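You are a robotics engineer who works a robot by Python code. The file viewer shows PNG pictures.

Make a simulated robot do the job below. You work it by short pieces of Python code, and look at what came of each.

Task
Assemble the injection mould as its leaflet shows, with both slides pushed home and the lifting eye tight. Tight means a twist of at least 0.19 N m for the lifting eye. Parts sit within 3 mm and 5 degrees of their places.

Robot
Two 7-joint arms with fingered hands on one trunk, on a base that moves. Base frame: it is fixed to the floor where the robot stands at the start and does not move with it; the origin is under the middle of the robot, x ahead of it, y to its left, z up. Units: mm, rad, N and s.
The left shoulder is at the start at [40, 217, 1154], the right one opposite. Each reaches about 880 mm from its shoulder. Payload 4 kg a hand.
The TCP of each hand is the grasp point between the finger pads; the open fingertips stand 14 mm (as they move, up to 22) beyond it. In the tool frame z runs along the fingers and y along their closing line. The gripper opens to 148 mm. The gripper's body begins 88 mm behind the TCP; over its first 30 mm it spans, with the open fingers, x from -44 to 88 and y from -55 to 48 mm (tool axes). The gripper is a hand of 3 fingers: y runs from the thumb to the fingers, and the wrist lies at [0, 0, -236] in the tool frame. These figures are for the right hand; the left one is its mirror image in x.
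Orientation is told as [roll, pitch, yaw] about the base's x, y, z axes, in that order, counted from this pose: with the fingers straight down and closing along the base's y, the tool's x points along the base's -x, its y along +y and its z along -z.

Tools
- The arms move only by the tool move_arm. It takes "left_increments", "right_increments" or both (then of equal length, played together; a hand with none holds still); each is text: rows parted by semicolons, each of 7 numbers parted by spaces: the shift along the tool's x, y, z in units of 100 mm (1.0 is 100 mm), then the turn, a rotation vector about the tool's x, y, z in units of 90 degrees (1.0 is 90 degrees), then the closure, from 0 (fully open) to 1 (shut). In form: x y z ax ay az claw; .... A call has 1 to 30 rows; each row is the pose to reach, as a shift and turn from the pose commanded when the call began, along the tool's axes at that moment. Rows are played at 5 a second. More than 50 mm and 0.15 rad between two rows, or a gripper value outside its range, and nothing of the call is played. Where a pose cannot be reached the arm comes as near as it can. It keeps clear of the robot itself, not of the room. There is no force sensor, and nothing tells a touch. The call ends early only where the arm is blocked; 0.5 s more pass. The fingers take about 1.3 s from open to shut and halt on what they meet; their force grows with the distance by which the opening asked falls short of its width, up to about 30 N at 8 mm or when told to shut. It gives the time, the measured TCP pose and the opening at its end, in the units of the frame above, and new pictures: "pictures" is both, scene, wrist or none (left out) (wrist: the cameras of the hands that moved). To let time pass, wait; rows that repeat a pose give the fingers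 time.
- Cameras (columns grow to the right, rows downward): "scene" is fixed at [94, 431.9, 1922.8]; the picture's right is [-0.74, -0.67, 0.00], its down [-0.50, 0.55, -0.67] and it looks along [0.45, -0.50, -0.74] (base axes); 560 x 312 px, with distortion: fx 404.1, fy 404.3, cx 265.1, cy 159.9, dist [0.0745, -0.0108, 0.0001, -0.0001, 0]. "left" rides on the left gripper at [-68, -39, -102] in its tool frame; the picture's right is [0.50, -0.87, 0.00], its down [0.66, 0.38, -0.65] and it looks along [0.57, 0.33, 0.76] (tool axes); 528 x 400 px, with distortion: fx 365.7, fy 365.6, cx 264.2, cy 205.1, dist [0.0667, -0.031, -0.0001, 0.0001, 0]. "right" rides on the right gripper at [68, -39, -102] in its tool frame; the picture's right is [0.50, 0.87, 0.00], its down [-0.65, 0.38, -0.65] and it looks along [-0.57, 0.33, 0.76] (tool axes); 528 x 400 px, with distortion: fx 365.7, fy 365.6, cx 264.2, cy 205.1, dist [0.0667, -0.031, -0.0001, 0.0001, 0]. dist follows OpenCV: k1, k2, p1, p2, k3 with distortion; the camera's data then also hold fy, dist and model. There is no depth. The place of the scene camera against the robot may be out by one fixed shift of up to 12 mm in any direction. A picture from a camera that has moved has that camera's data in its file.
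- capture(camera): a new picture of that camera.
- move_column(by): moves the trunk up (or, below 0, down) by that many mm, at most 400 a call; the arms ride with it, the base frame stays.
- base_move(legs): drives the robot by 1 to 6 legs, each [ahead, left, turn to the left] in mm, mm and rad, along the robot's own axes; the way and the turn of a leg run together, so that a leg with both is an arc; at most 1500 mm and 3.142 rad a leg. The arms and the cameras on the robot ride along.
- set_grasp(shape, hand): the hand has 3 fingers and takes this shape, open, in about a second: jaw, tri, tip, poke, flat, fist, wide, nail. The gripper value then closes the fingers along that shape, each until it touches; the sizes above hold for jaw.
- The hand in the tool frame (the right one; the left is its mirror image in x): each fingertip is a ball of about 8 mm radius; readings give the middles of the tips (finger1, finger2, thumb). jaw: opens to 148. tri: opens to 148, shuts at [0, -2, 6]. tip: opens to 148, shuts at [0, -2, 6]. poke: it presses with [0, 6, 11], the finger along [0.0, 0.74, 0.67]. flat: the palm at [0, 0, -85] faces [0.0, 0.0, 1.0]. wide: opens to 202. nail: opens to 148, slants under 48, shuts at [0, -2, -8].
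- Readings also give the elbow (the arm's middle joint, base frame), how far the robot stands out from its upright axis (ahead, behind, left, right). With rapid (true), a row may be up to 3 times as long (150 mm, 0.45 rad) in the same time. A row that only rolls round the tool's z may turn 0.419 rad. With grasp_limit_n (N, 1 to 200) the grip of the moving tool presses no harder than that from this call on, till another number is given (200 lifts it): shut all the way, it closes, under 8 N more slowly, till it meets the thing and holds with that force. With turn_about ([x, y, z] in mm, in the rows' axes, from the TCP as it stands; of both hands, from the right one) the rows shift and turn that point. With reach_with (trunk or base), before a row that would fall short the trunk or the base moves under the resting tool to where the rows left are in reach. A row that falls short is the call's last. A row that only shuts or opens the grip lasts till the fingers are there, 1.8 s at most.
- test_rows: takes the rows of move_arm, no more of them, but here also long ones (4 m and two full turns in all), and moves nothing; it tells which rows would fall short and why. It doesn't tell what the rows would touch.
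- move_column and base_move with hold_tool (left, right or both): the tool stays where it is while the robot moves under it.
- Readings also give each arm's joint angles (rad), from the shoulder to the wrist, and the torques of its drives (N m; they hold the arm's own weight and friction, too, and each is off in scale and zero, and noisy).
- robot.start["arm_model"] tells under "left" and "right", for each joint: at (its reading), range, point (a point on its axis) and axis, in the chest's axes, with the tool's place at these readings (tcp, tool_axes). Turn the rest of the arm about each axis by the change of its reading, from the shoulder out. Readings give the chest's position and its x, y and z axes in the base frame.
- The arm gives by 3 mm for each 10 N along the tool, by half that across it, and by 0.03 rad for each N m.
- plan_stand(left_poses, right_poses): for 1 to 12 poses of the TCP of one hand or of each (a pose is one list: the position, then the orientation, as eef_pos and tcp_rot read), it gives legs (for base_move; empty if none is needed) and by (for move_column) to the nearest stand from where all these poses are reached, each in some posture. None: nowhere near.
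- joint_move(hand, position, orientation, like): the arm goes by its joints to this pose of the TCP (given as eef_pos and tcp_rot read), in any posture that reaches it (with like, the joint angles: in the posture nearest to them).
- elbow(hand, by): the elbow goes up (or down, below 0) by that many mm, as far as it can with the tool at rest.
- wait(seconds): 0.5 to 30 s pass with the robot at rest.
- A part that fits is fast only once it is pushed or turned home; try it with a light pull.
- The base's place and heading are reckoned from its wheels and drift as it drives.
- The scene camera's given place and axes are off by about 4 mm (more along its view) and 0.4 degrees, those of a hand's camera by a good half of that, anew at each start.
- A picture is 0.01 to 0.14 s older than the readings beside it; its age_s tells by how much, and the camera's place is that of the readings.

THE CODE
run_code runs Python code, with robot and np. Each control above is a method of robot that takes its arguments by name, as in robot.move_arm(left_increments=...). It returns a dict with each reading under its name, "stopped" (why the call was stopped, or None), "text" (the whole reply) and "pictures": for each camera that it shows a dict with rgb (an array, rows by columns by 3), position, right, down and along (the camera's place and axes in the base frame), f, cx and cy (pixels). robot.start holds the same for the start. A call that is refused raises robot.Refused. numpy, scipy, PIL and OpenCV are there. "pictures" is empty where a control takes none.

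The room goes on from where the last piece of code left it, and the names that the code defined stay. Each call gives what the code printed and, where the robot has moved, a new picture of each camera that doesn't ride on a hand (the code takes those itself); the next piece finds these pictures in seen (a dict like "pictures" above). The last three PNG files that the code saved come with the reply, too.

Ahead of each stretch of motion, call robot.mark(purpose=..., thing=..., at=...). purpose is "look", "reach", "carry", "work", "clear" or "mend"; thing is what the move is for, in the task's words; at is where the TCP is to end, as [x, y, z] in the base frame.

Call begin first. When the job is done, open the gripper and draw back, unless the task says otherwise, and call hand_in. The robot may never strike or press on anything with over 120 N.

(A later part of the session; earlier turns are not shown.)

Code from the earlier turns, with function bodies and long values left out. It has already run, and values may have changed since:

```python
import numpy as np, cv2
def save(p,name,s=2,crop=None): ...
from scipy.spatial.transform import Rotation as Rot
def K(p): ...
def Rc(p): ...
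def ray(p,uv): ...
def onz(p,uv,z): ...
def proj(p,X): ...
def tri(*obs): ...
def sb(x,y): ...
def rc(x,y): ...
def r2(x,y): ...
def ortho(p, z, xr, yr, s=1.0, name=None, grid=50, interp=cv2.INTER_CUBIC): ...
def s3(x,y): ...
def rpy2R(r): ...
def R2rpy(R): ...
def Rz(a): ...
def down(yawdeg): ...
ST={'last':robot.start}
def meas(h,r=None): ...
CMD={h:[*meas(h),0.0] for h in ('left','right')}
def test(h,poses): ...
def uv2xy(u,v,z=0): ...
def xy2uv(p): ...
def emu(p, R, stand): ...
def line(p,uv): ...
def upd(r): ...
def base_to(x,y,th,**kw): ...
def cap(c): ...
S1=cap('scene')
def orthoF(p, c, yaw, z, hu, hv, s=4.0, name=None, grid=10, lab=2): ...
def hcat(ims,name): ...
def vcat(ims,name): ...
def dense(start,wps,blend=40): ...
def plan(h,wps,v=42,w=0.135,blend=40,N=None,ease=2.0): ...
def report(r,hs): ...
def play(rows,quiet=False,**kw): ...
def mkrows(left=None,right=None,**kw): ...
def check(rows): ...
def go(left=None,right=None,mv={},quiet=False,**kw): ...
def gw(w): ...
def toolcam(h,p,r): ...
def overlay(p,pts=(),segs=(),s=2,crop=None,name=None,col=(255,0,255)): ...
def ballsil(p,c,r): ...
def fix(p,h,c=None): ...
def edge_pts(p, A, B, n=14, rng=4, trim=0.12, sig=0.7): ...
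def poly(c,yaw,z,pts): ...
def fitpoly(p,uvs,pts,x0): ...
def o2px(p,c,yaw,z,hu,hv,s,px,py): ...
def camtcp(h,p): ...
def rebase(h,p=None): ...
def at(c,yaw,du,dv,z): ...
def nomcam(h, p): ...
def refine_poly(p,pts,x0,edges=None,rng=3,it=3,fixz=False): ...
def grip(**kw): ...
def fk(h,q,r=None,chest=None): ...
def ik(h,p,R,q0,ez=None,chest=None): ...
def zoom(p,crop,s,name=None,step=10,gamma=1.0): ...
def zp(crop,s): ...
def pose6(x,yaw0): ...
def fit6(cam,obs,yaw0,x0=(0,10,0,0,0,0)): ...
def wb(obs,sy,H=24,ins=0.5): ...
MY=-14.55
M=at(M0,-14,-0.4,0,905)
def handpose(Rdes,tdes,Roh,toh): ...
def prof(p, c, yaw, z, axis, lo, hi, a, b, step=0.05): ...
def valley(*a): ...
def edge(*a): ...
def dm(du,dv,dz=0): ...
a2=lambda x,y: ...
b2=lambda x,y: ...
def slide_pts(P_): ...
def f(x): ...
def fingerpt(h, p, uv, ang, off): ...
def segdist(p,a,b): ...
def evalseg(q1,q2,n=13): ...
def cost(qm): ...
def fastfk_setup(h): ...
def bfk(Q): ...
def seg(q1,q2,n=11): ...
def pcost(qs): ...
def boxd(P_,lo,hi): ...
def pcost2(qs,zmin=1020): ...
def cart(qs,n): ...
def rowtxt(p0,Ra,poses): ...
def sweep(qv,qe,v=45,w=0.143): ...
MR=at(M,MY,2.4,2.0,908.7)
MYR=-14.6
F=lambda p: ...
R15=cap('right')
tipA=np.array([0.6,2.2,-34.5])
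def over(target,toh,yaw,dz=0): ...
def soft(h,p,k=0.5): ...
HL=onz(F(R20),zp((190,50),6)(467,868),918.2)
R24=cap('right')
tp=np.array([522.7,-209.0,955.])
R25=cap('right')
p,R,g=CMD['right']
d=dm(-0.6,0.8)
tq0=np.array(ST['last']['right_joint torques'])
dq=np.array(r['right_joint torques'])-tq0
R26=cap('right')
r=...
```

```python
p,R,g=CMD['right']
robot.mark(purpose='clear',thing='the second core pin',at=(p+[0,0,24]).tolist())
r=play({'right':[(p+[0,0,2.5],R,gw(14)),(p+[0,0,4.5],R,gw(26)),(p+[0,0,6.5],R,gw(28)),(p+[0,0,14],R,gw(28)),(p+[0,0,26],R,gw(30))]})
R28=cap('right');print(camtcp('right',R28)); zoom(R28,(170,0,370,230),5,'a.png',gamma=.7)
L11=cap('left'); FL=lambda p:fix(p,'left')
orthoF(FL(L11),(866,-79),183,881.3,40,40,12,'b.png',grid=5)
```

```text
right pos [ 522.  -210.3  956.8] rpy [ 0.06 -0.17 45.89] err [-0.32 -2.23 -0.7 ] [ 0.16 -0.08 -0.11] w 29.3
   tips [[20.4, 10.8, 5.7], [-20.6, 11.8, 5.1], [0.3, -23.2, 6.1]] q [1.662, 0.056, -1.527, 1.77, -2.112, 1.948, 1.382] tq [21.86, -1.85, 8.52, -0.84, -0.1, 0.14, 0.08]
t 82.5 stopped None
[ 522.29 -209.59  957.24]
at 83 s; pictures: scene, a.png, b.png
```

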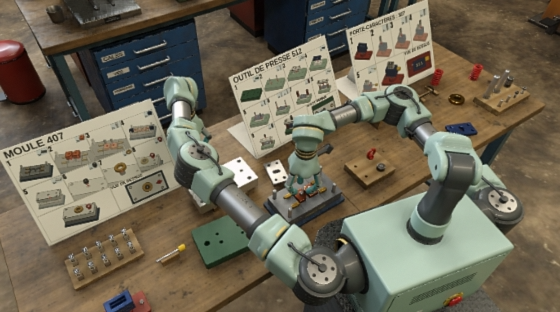

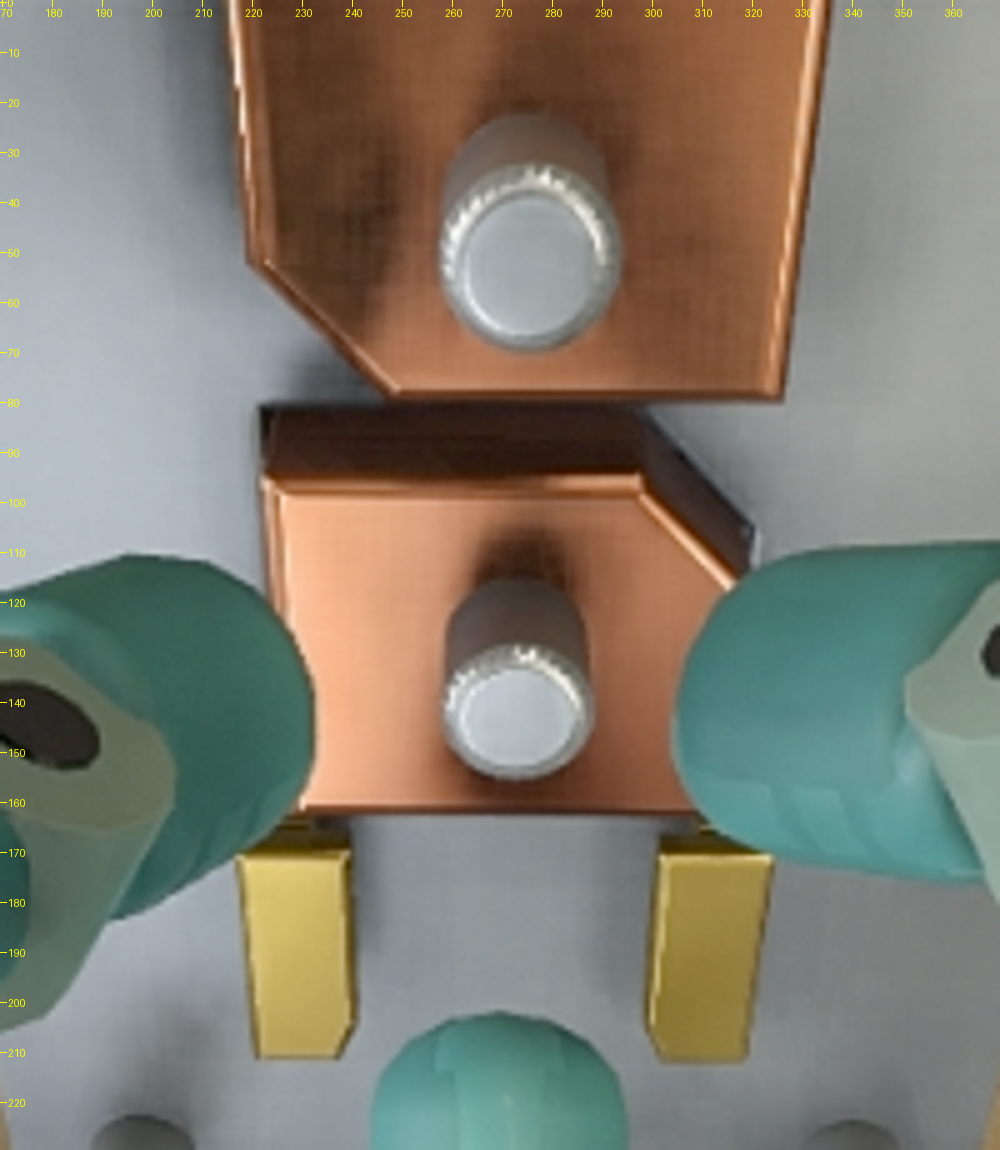

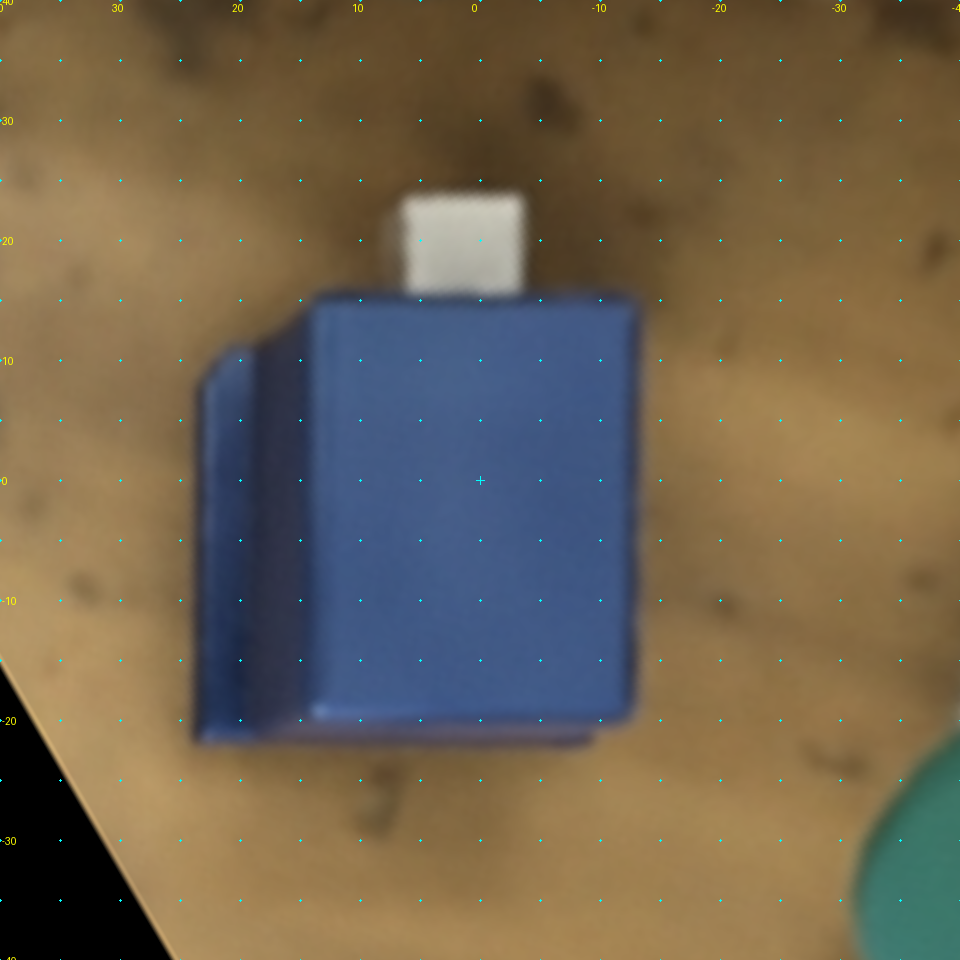

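```python
SL=at((866,-79),183,-2.35,0.55,881.3); SLY=182.6
print('slide uv',xy2uv(SL),'leaflet corner',xy2uv(onz(FL(L11),r2(452,312),860)),'plate corner',xy2uv(onz(FL(L11),r2(570,455),920)),xy2uv(onz(FL(L11),r2(1050,140),920)))
# top right corner of the leaflet from the scene camera, assuming that its edge keeps v
o,d=ray(S1,s3(452,297)); c0=xy2uv(onz(S1,s3(550,552),864)); ou,du=xy2uv(o),xy2uv(d); print(c0,ou+du*(c0[1]-ou[1])/du[1])
soft('left',L11,0.7); soft('right',R28,0.4)
gL=at(SL,SLY,-3.7,0,881.2)
SRc=np.array([344.95,-733.5,883.5]); SRY=148.5
gR=at(SRc,SRY,2.5,0,885.3); p=CMD['right'][0]
rows=mkrows(left=[(gL+[0,0,40],down(SLY-210),gw(50)),(gL,down(SLY-210),gw(50))],right=[(p+[0,0,50],down(46),gw(40)),(gR+[0,0,125],down(SRY-30),gw(62)),(gR+[0,0,70],down(SRY-30),gw(62))],v=40,blend=45)
print(check(rows),len(rows['left']))
```

```text
slide uv [861.8  133.01 881.3 ] leaflet corner [832.89 190.89 860.  ] plate corner [796.97 170.25 920.  ] [798.55  33.99 920.  ]
[844.17 194.66 864.  ] [ 966.53  194.66 1142.83]
every row is in reach
left fingertips at the last pose, as now bent (base frame): [[905.0, -77.0, 877.0], [854.0, -51.0, 877.0], [857.0, -108.0, 877.0]]
right fingertips at the last pose, as now bent (base frame): [[341.0, -756.0, 950.0], [322.0, -722.0, 950.0], [362.0, -723.0, 950.0]] 18
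at 83 s; pictures: scene
```

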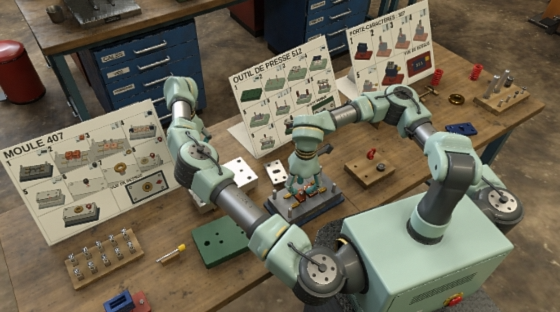

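```python
robot.mark(purpose='reach',thing='the two slides',at=gL.tolist())
r=play(rows)
L12=cap('left');R29=cap('right');print(camtcp('left',L12),camtcp('right',R29))
save(L12,'c.png')
orthoF(nomcam('left',L12),(0,0),210,881.3-camtcp('left',L12)[2],45,45,9,'a.png',grid=5)
orthoF(F(R29),SRc,SRY,883.5,40,40,10,'b.png',grid=5)
```

```text
left pos [871.8 -77.8 881.3] rpy [ -0.17  -0.17 -27.27] err [-0.27  1.46  0.1 ] [-0.23 -0.07  0.13] w 50.3
   tips [[-28.8, 16.7, 5.8], [29.5, 15.0, 5.8], [-0.4, -32.9, 5.9]] q [1.618, 0.527, -1.873, 0.738, -1.847, 1.689, -1.904] tq [19.35, -0.88, 5.0, -1.87, -0.05, -0.01, 0.08]
right pos [ 340.3 -732.9  956.5] rpy [ -0.29   0.   118.54] err [-2.52 -0.71  1.2 ] [ 0.14 -0.25  0.04] w 60.4
   tips [[33.5, 19.2, 6.0], [-33.3, 19.1, 5.5], [-0.3, -39.0, 5.9]] q [1.953, 1.176, -1.967, 1.566, -2.011, 1.847, -1.194] tq [15.7, -6.65, 8.22, -1.32, -0.14, 0.04, 0.09]
t 87.5 stopped None
[871.32 -77.83 882.48] [ 341.34 -731.33  956.3 ]
at 87 s; pictures: scene, c.png, a.png, b.png
```

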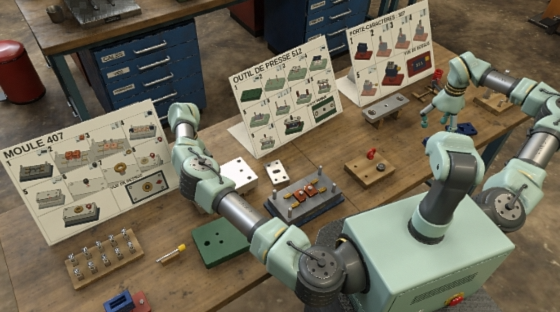

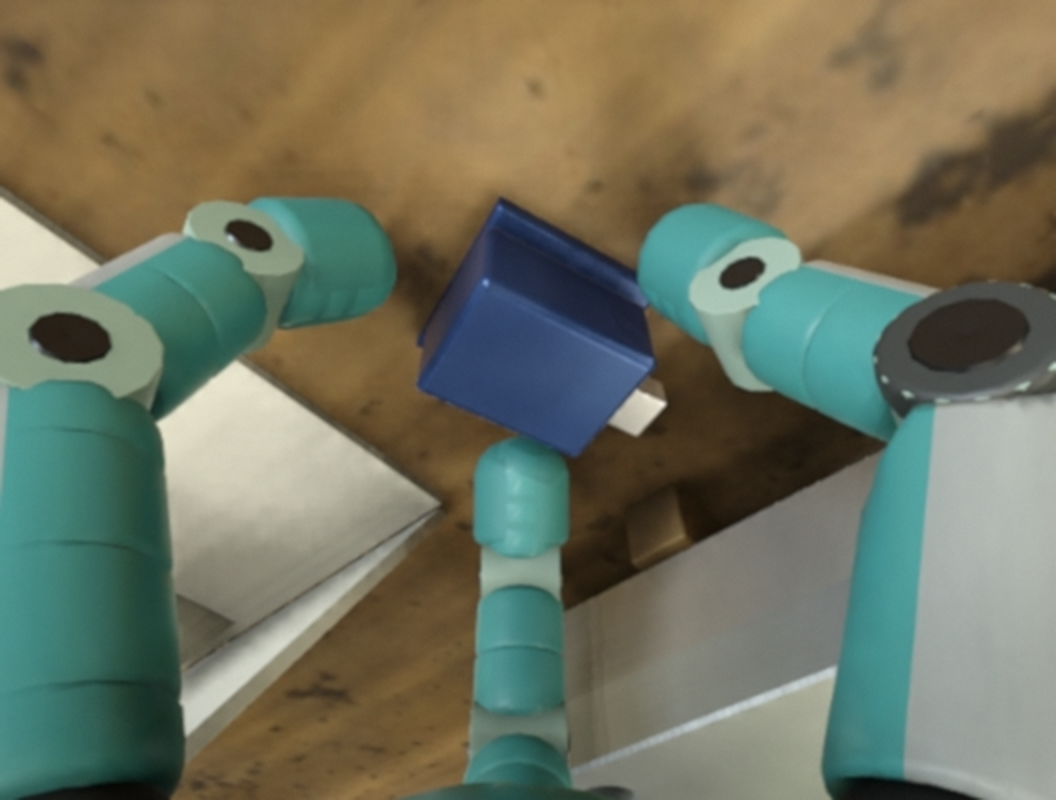

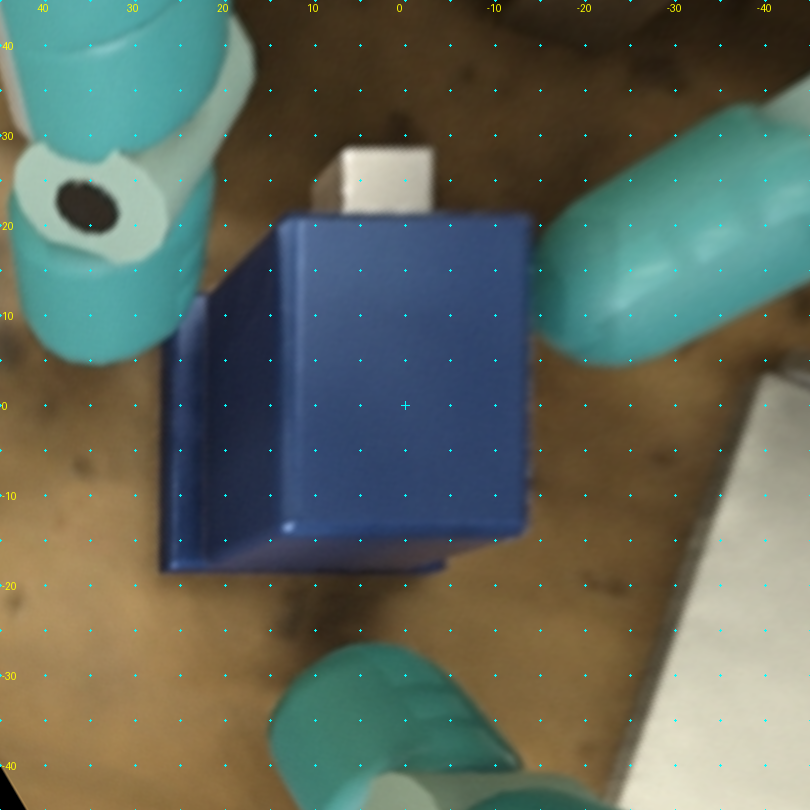

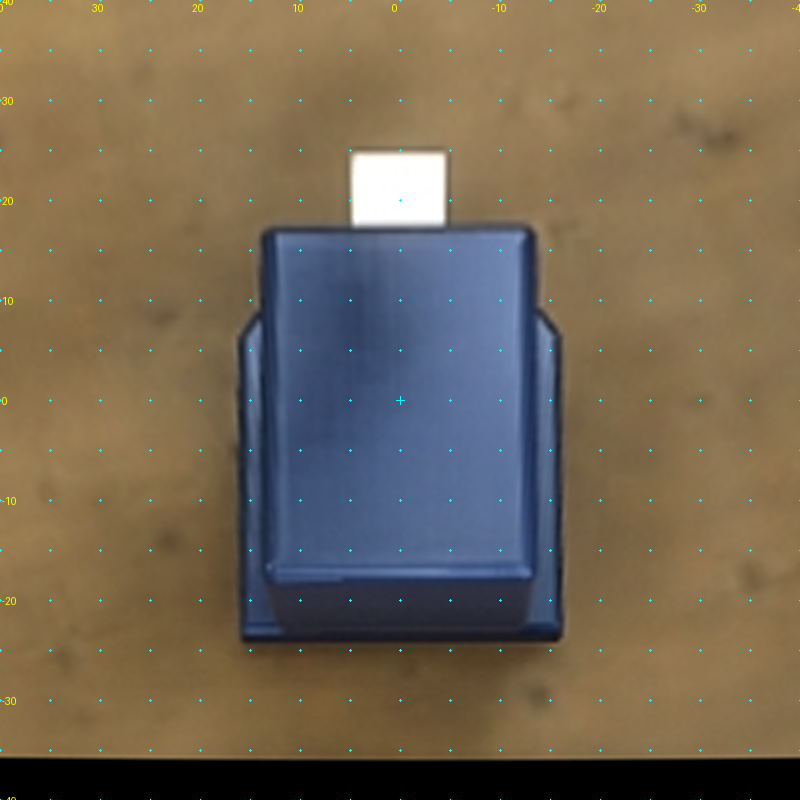

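```python
soft('right',R29,0.7)
gR=at(SRc,SRY,-0.35+2.5,0,885.2)
robot.mark(purpose='reach',thing='the right slide',at=gR.tolist())
r=go(right=[(gR+[0,0,30],down(SRY-30),gw(60)),(gR,down(SRY-30),gw(60))],v=22)
R30=cap('right');print(camtcp('right',R30))
orthoF(nomcam('right',R30),(0,0),30,883.5-camtcp('right',R30)[2],45,45,9,'a.png',grid=5)
```

```text
right pos [ 342.7 -734.1  885.2] rpy [ -0.29  -0.11 118.43] err [-0.42 -1.72  0.  ] [ 0.24 -0.2  -0.07] w 59.4
   tips [[33.5, 19.2, 6.0], [-33.3, 19.1, 5.5], [0.1, -38.2, 7.0]] q [1.772, 1.175, -1.943, 1.562, -1.986, 1.651, -1.098] tq [15.84, -4.07, 8.44, -1.0, -0.12, -0.04, 0.13]
t 89.0 stopped None
[ 343.22 -732.41  886.64]
at 89 s; pictures: scene, a.png
```

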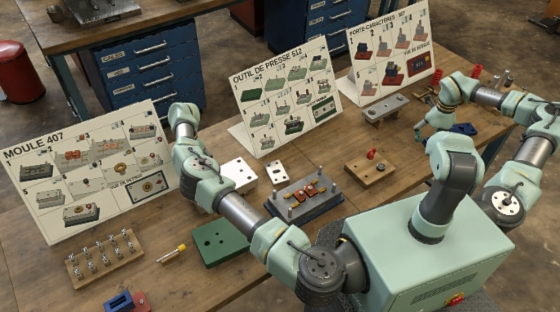

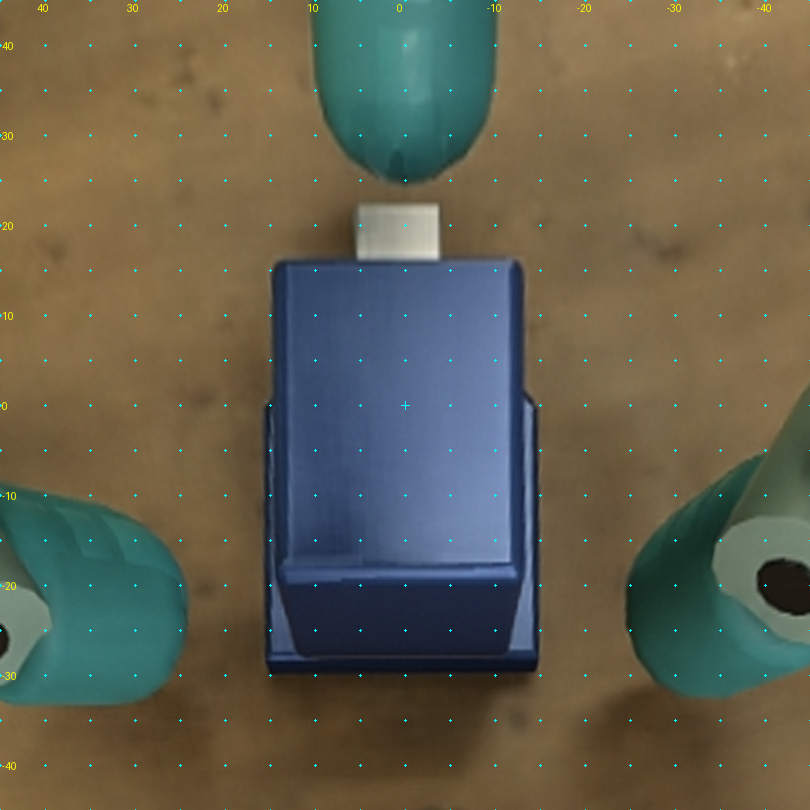

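```python
r=play({h:[(CMD[h][0],CMD[h][1],1.0)]*2 for h in CMD},grasp_limit_n=15)
L13=cap('left');R31=cap('right')
hcat([zoom(L13,(160,70,370,270),4,gamma=.75),zoom(R31,(160,70,370,270),4,gamma=.75)],'a.png')
```

```text
left pos [871.8 -78.3 880.9] rpy [ -0.17  -0.17 -27.27] err [-0.27  0.96 -0.3 ] [-0.23 -0.07  0.13] w 27.9
   tips [[-16.3, 9.8, 4.9], [20.8, 12.2, 4.5], [0.5, -20.9, 6.1]] q [1.618, 0.527, -1.873, 0.738, -1.847, 1.689, -1.904] tq [19.86, 0.69, 5.0, -1.47, -0.2, -0.04, 0.14]
right pos [ 342.6 -734.1  884.7] rpy [ -0.29  -0.11 118.54] err [-0.52 -1.72 -0.5 ] [ 0.24 -0.2   0.04] w 34.3
   tips [[19.4, 11.9, 5.1], [-23.6, 13.7, 5.6], [-0.6, -22.5, 5.0]] q [1.772, 1.176, -1.943, 1.562, -1.986, 1.651, -1.098] tq [17.43, -4.31, 8.86, -1.12, -0.14, -0.01, 0.09]
t 91.3 stopped None
at 91 s; pictures: scene, a.png
```

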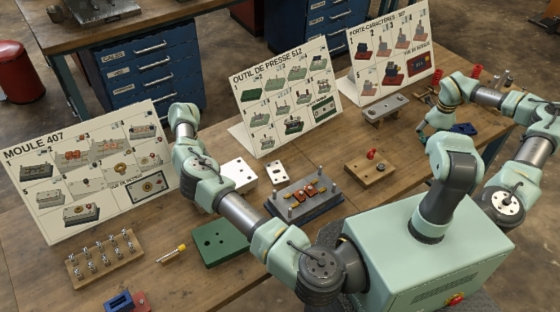

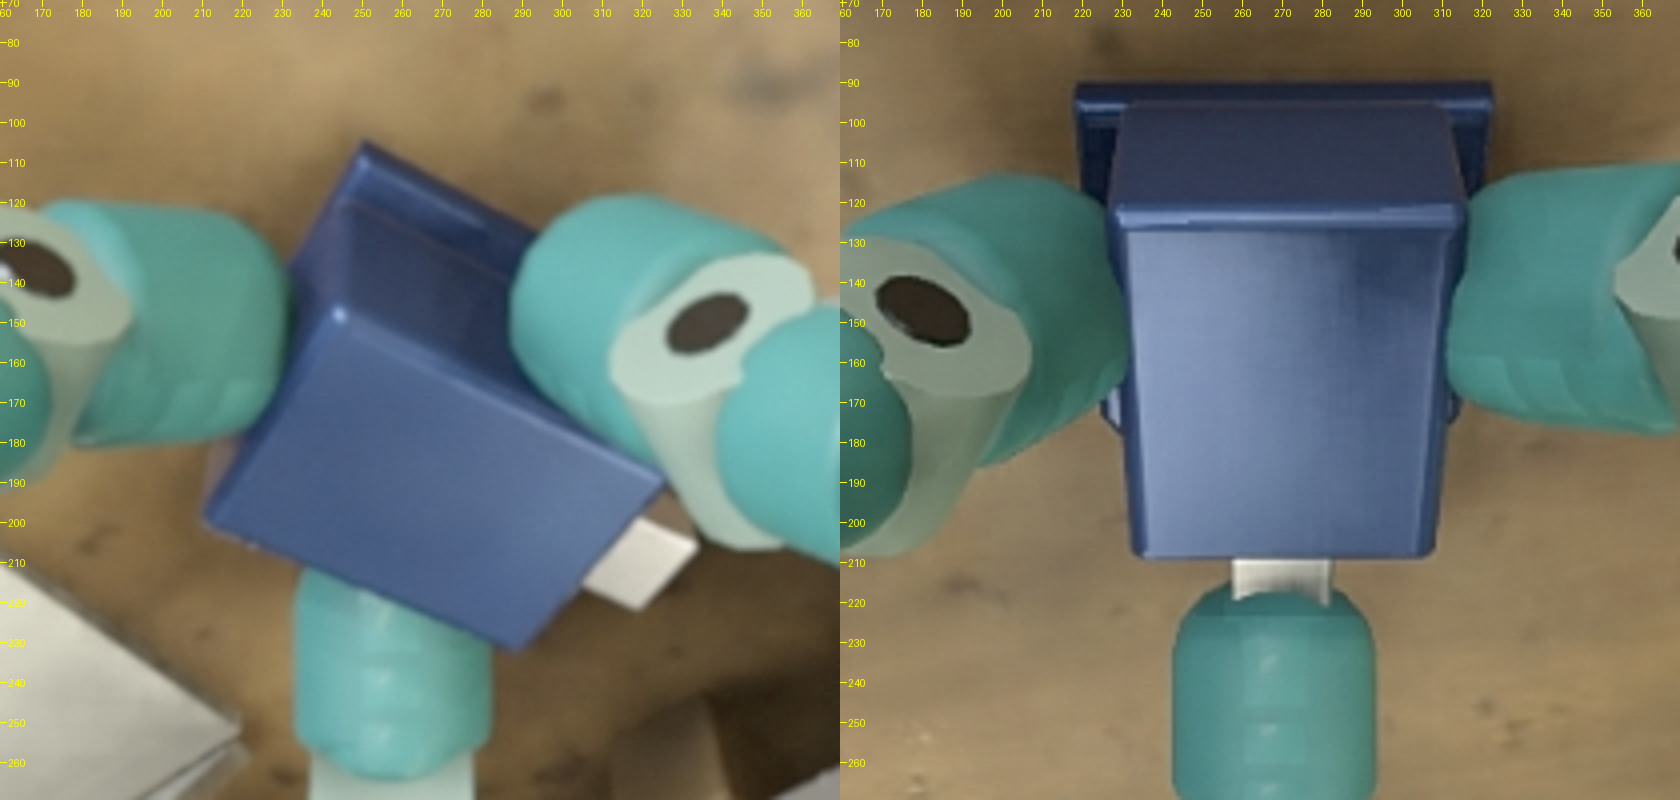

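```python
ML=at(M,MY,0.6,0.4,906.5); MYL=-14.55
MRr=at(MR,MYR,1.0,1.2,908.7)
tL=at(ML,MYL,0,89.7,985); tR_=at(MRr,MYR,0,-135,1000)
robot.mark(purpose='carry',thing='the two slides to the mould',at=tL.tolist())
r=go(left=[(CMD['left'][0]+[-5,-5,125],down(-22),1),(tL+[20,10,20],down(MYL+55),1),(tL,down(MYL+60),1)],right=[(CMD['right'][0]+[0,0,125],down(112),1),(tR_,down(MYR+60),1)],v=36,blend=50)
L14=cap('left');R32=cap('right');print(camtcp('left',L14),camtcp('right',R32))
save(L14,'a.png');save(R32,'b.png')
hcat([zoom(L14,(190,85,350,245),6,gamma=.7),zoom(R32,(200,75,340,235),6,gamma=.7)],'c.png')
```

```text
left pos [ 534.7 -139.4  985.9] rpy [ 0.   -0.06 45.38] err [-2.2   1.25  0.9 ] [ 0.04 -0.04 -0.07] w 28.1
   tips [[-16.2, 8.5, 4.8], [19.5, 11.7, 4.5], [0.5, -20.9, 6.1]] q [1.754, 0.67, -1.525, 2.215, -2.012, 1.97, 0.595] tq [14.83, -1.67, 7.56, -1.93, -0.24, -0.11, 0.08]
right pos [ 485.  -357.2  999.2] rpy [-0.11  0.   45.44] err [ 1.25 -1.1  -0.8 ] [-0.08 -0.08  0.04] w 33.1
   tips [[18.8, 11.1, 5.3], [-18.9, 11.9, 3.7], [-0.6, -22.5, 5.0]] q [1.749, 0.445, -1.517, 1.93, -2.044, 2.005, 1.138] tq [21.68, -1.45, 8.36, -1.25, -0.22, 0.0, 0.1]
t 96.0 stopped None
[ 535.79 -140.16  985.53] [ 486.4  -354.58  998.42]
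at 96 s; pictures: scene, a.png, b.png, c.png
```

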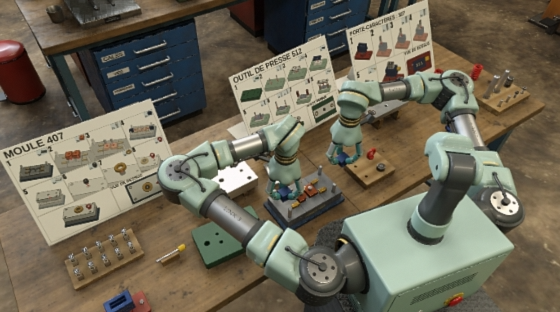

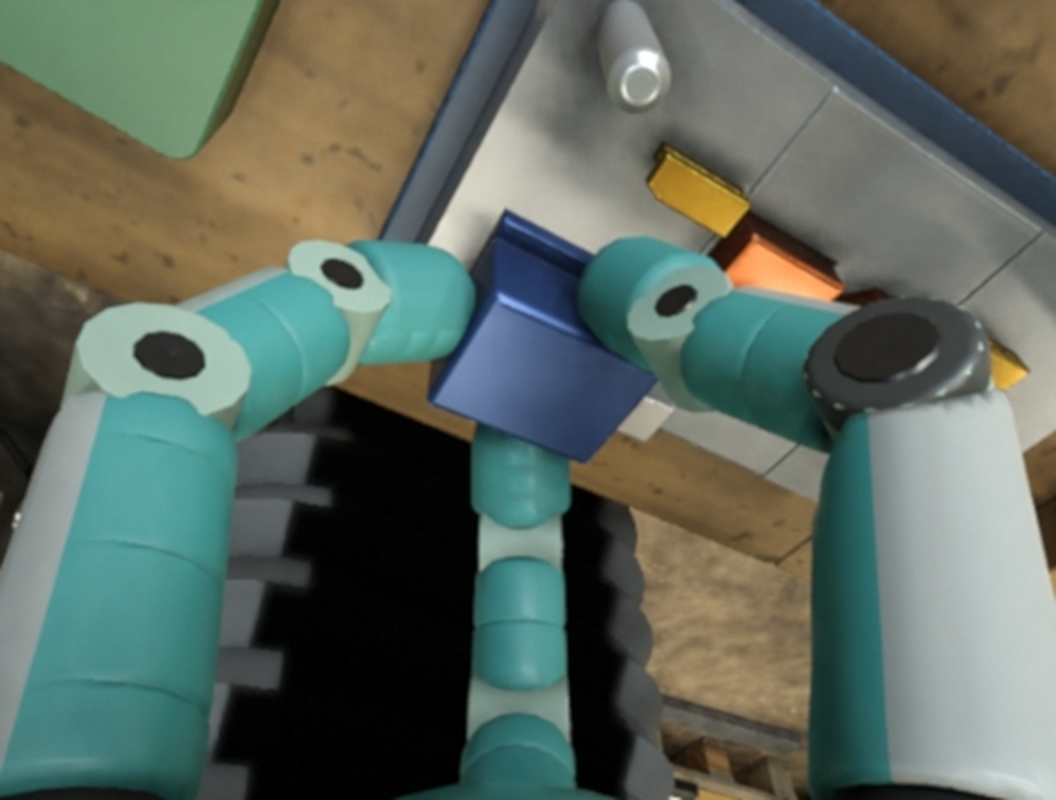

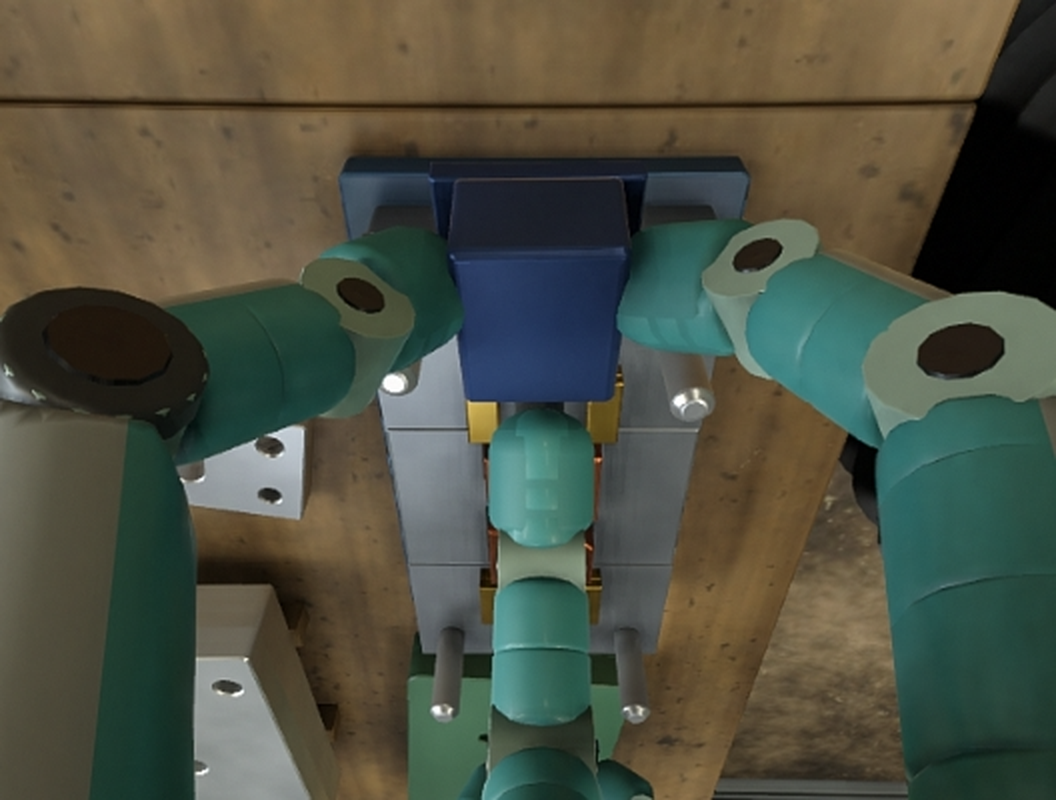

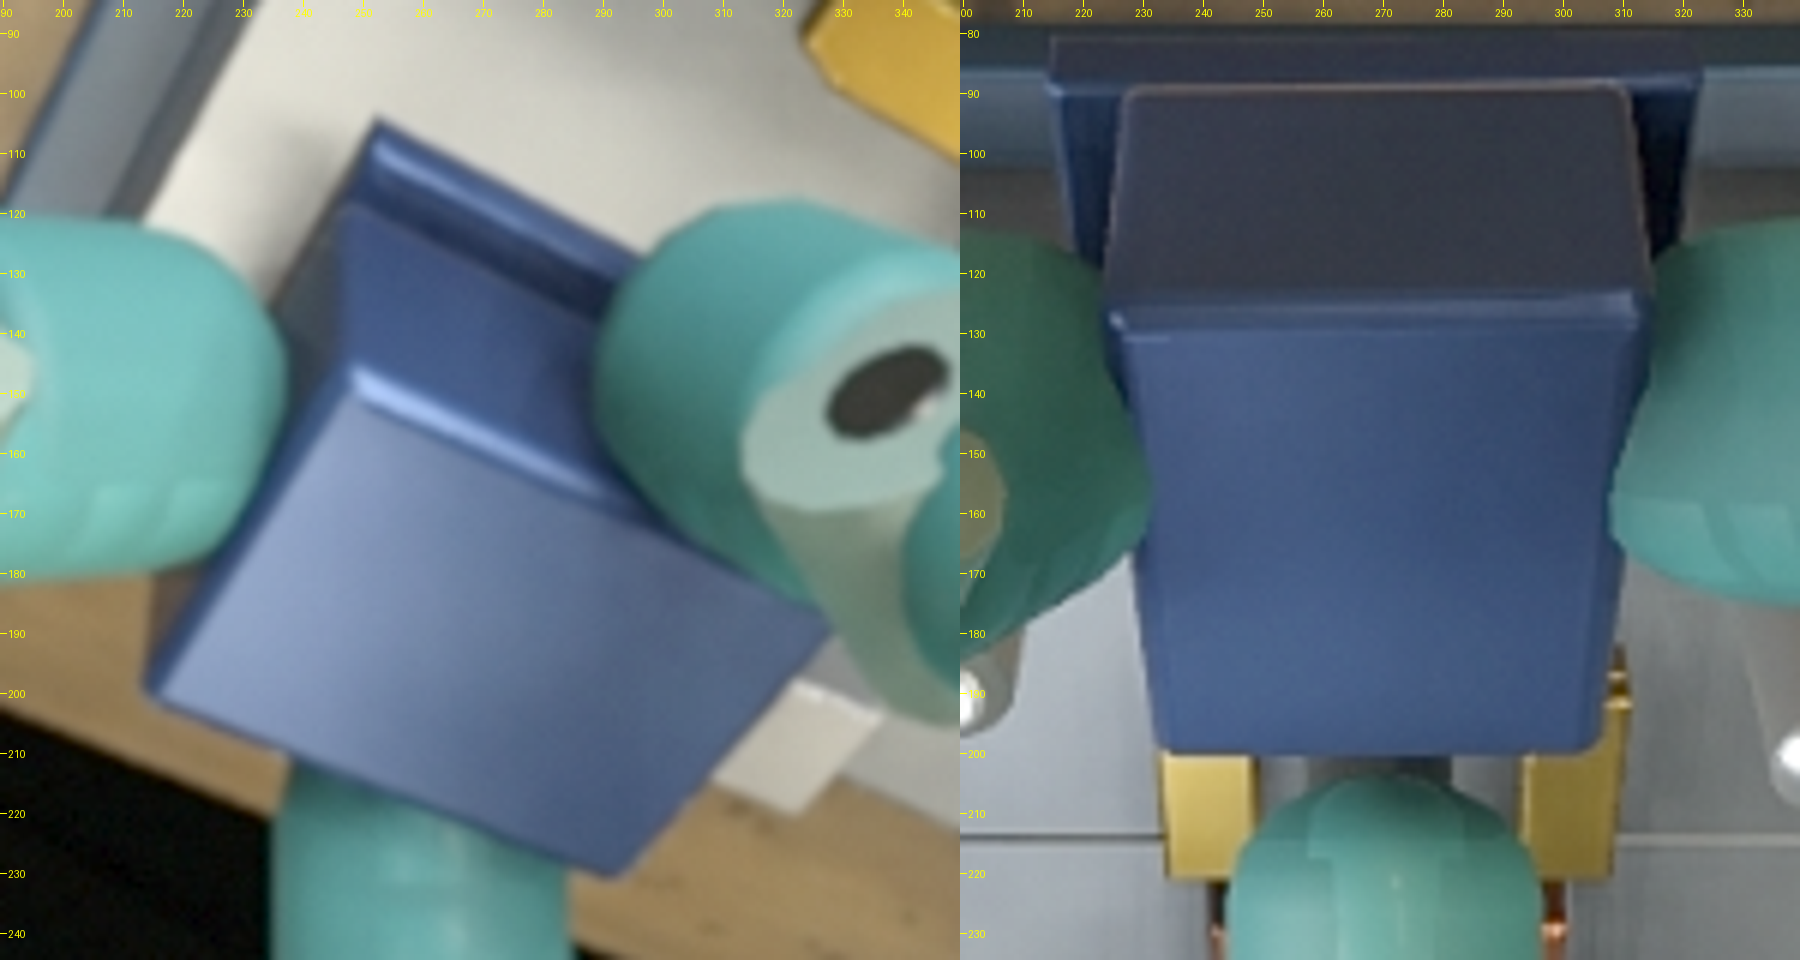

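```python
oR=[((-18,-18,0),(214.8,80.6)),((-18,18,0),(322,79.6)),((-18,-18,3.3),(213.5,89)),((-18,18,3.3),(323.3,87.3)),((-17.8,-13.8,20.5),(223.4,125)),((-17.8,13.8,20.5),(315.2,123.5)),((17.6,-13.4,21.3),(231.9,200)),((17.6,13.4,21.3),(306.3,200.2))]
oR=[((x,-y,z),u) for (x,y,z),u in oR]
print(fit6(nomcam('right',R32),oR,30,(0,0,-22,0,0,0)))
oR0=[((-18,18,0),(218.2,89.8)),((-18,-18,0),(322.5,89.4)),((-18,18,3.3),(217.5,96)),((-18,-18,3.3),(323.2,95.5)),((-17.8,13.8,20.5),(226,122)),((-17.8,-13.8,20.5),(316.5,121.5)),((17.6,13.4,21.3),(232.3,208.5)),((17.6,-13.4,21.3),(308.3,208.8))]
print(fit6(nomcam('right',R31),oR0,30,(0,0,-22,0,0,0)))
oL=[((-18,18,0),(252.3,103.7)),((-17.4,13.4,21.3),(248.7,147.5)),((-17.8,-13.8,21),(212.8,199.9)),((17.6,-13.4,21.3),(292.5,231.3)),((27,-5,18.8),(322.3,220.4)),((27,5,18.8),(337.3,203.3))]
print(fit6(nomcam('left',L14),oL,210,(0,0,-22,0,0,0)))
oL0=[((-18,18,0),r2(501,197)),((-17.4,13.4,21.3),r2(485,283)),((-17.8,-13.8,21),r2(418,386)),((17.6,-13.4,21.3),r2(576,457)),((27,-5,18.8),r2(637,436)),((27,5,18.8),r2(667,404))]
print(fit6(nomcam('left',L12),oL0,210,(0,0,-22,0,0,0)))
orthoF(FL(L14),ML,MYL,906.5,60,115,6.5,'a.png');orthoF(F(R32),MRr,MYR,908.7,60,115,6.5,'b.png')
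```

```text
(array([ -19.16,  -11.92,   -5.04, -122.96,  -71.76, -107.81]), np.float64(10.000039258362278))
(array([ -13.58,   -8.16,   -3.2 , -135.07,  -78.29,  -85.27]), np.float64(9.474983795205617))
(array([ -4.31,  -2.06, -21.52,   1.71,  -3.25,  -0.32]), np.float64(1.1707843656990065))
(array([ -3.18,  -2.07, -23.12,  -1.58,  -1.15,  -0.02]), np.float64(1.639257323170824))
at 96 s; pictures: a.png, b.png
```

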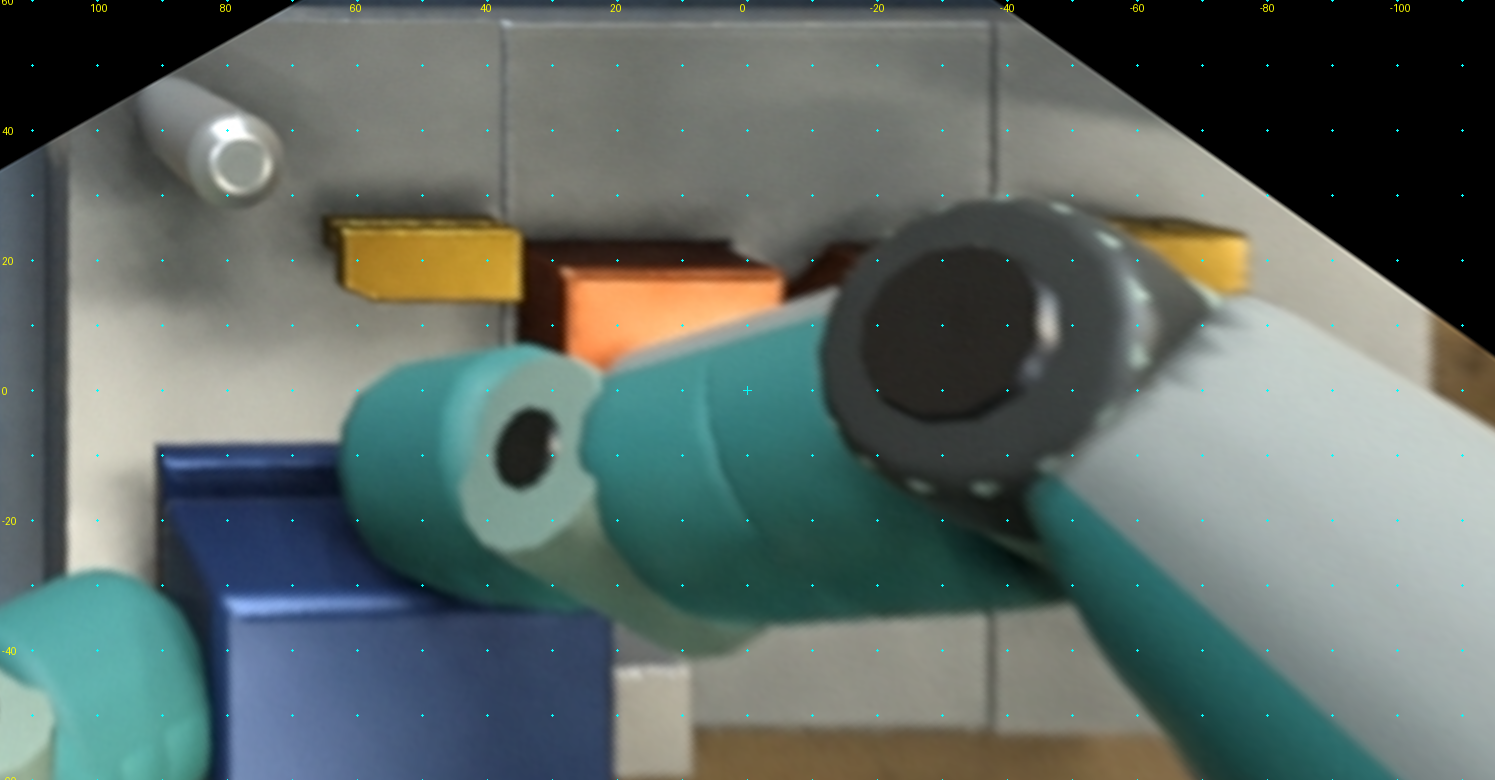

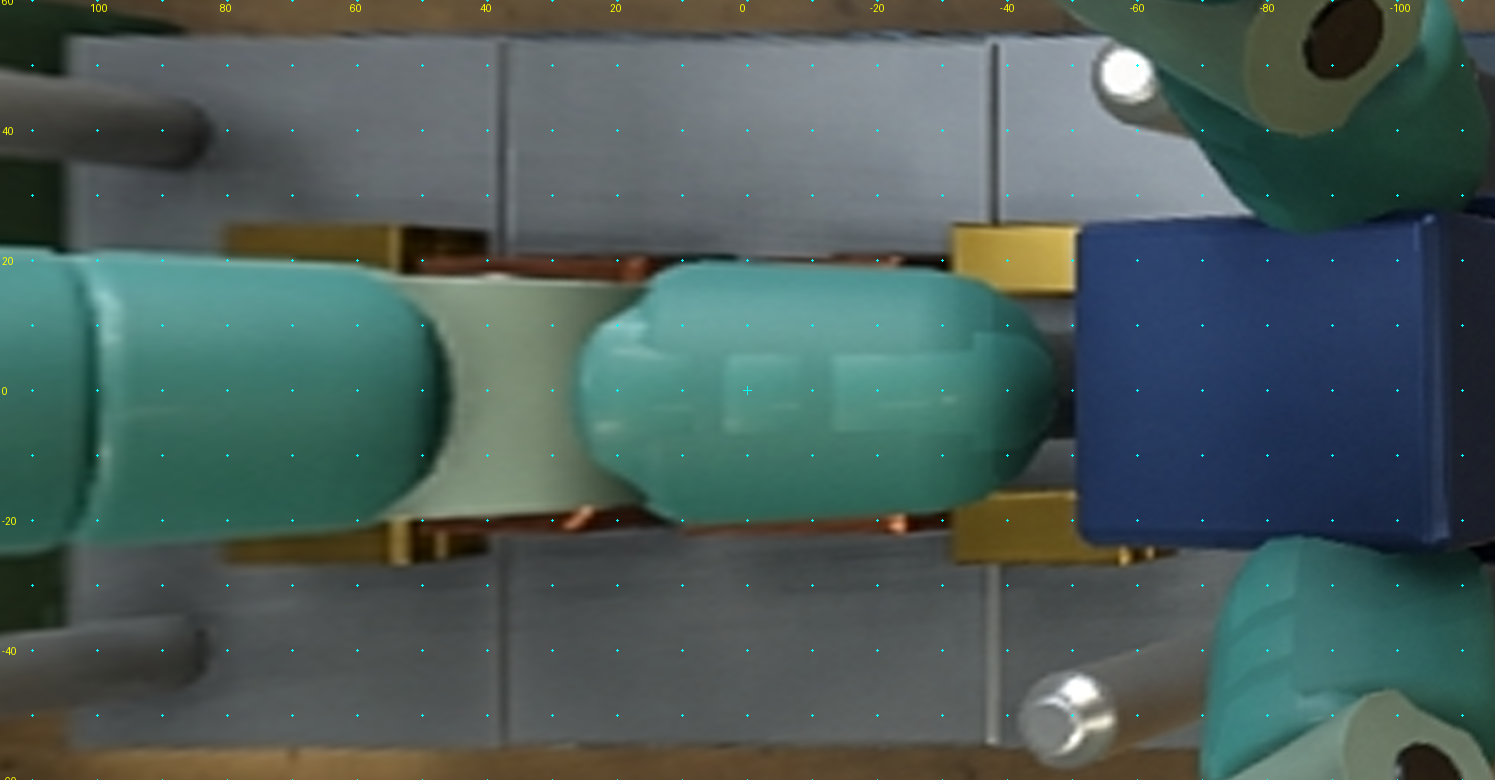

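```python
oR=[((x,-y,z),u) for (x,y,z),u in oR]; oR0=[((x,-y,z),u) for (x,y,z),u in oR0]
for p_,o in ((R32,oR),(R31,oR0)):
    x,e=fit6(nomcam('right',p_),o,30,(0,0,-22,0,0,0)); Q=Rz(np.radians(-30)); print(Q@x[:3],Q@x[3:],e)
Q=Rz(np.radians(-210))
for p_,o in ((L14,oL),(L12,oL0)):
    x,e=fit6(nomcam('left',p_),o,210,(0,0,-22,0,0,0)); print(Q@x[:3],Q@x[3:],e)
```

```text
[ -9.99  -0.41 -23.28] [-0.27 11.94  0.56] 1.7091353476103421
[ -5.25   0.21 -23.17] [-0.06  1.66  0.18] 1.6489797831707733
[  4.76  -0.37 -21.52] [ 0.14  3.67 -0.32] 1.1707843656990065
[  3.79   0.2  -23.12] [ 1.94  0.21 -0.02] 1.639257323170824
at 96 s; pictures: none, as the robot has not moved
```

```python
def slidepose(x,yaw0):
    Q=Rz(np.radians(yaw0)); return Q@Rot.from_rotvec(np.radians(x[3:])).as_matrix(),Q@np.array(x[:3])
RsL,tsL=slidepose([4.8,-0.4,-21.5,-0.5,3.2,-0.3],210); RsR,tsR=slidepose([-10,-0.4,-23.3,-0.2,11.2,0.5],30)
ML=at(ML,MYL,2.0,-0.2,906.5);MYL=-14.7; MRr=at(MRr,MYR,0,-0.3,908.7);MYR=-14.5
soft('left',L14,0.7);soft('right',R32,0.7)
pL,RL=handpose(Rz(np.radians(MYL-90)),at(ML,MYL,0,86.5,906.5+13),RsL,tsL)
pR,RR=handpose(Rz(np.radians(MYR+90)),at(MRr,MYR,0,-89.5,908.7+13),RsR,tsR)
robot.mark(purpose='carry',thing='the two slides onto the mould, behind their gibs',at=(pL-[0,0,13]).tolist())
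r=go(left=[(pL+[0,0,30],RL,1),(pL,RL,1)],right=[(pR+[0,0,45],RR,1),(pR,RR,1)],v=20,w=0.08,blend=20)
L15=cap('left');R33=cap('right');print(camtcp('left',L15),camtcp('right',R33))
hcat([zoom(L15,(130,20,400,260),3,gamma=.8),zoom(R33,(130,20,400,260),3,gamma=.8)],'c.png')
orthoF(FL(L15),at(ML,MYL,0,60,0),MYL,906.5,60,70,8,'a.png');orthoF(F(R33),at(MRr,MYR,0,-60,0),MYR,908.7,60,70,8,'b.png')
```

```text
left pos [ 540.5 -137.9  941. ] rpy [-2.35  2.69 45.66] err [0.6  0.85 0.3 ] [-0.34 -0.11  0.12] w 27.7
   tips [[-16.2, 8.5, 4.8], [19.5, 11.7, 4.5], [0.5, -20.9, 6.1]] q [1.639, 0.728, -1.545, 2.26, -2.107, 1.862, 0.641] tq [14.51, -0.51, 7.09, -0.95, -0.28, -0.13, 0.12]
right pos [ 495.  -311.1  946.6] rpy [ 6.13 -9.74 44.46] err [-1.38 -3.88  0.1 ] [ 0.31  0.05 -0.  ] w 33.1
   tips [[18.8, 11.1, 5.3], [-19.1, 11.0, 3.0], [-0.6, -22.5, 5.0]] q [1.541, 0.443, -1.429, 1.963, -2.07, 1.824, 1.262] tq [21.94, -1.37, 8.99, -0.43, -0.1, -0.05, 0.06]
t 97.9 stopped None
[ 540.2  -137.57  941.29] [ 495.9  -308.87  946.12]
at 98 s; pictures: scene, c.png, a.png, b.png
```

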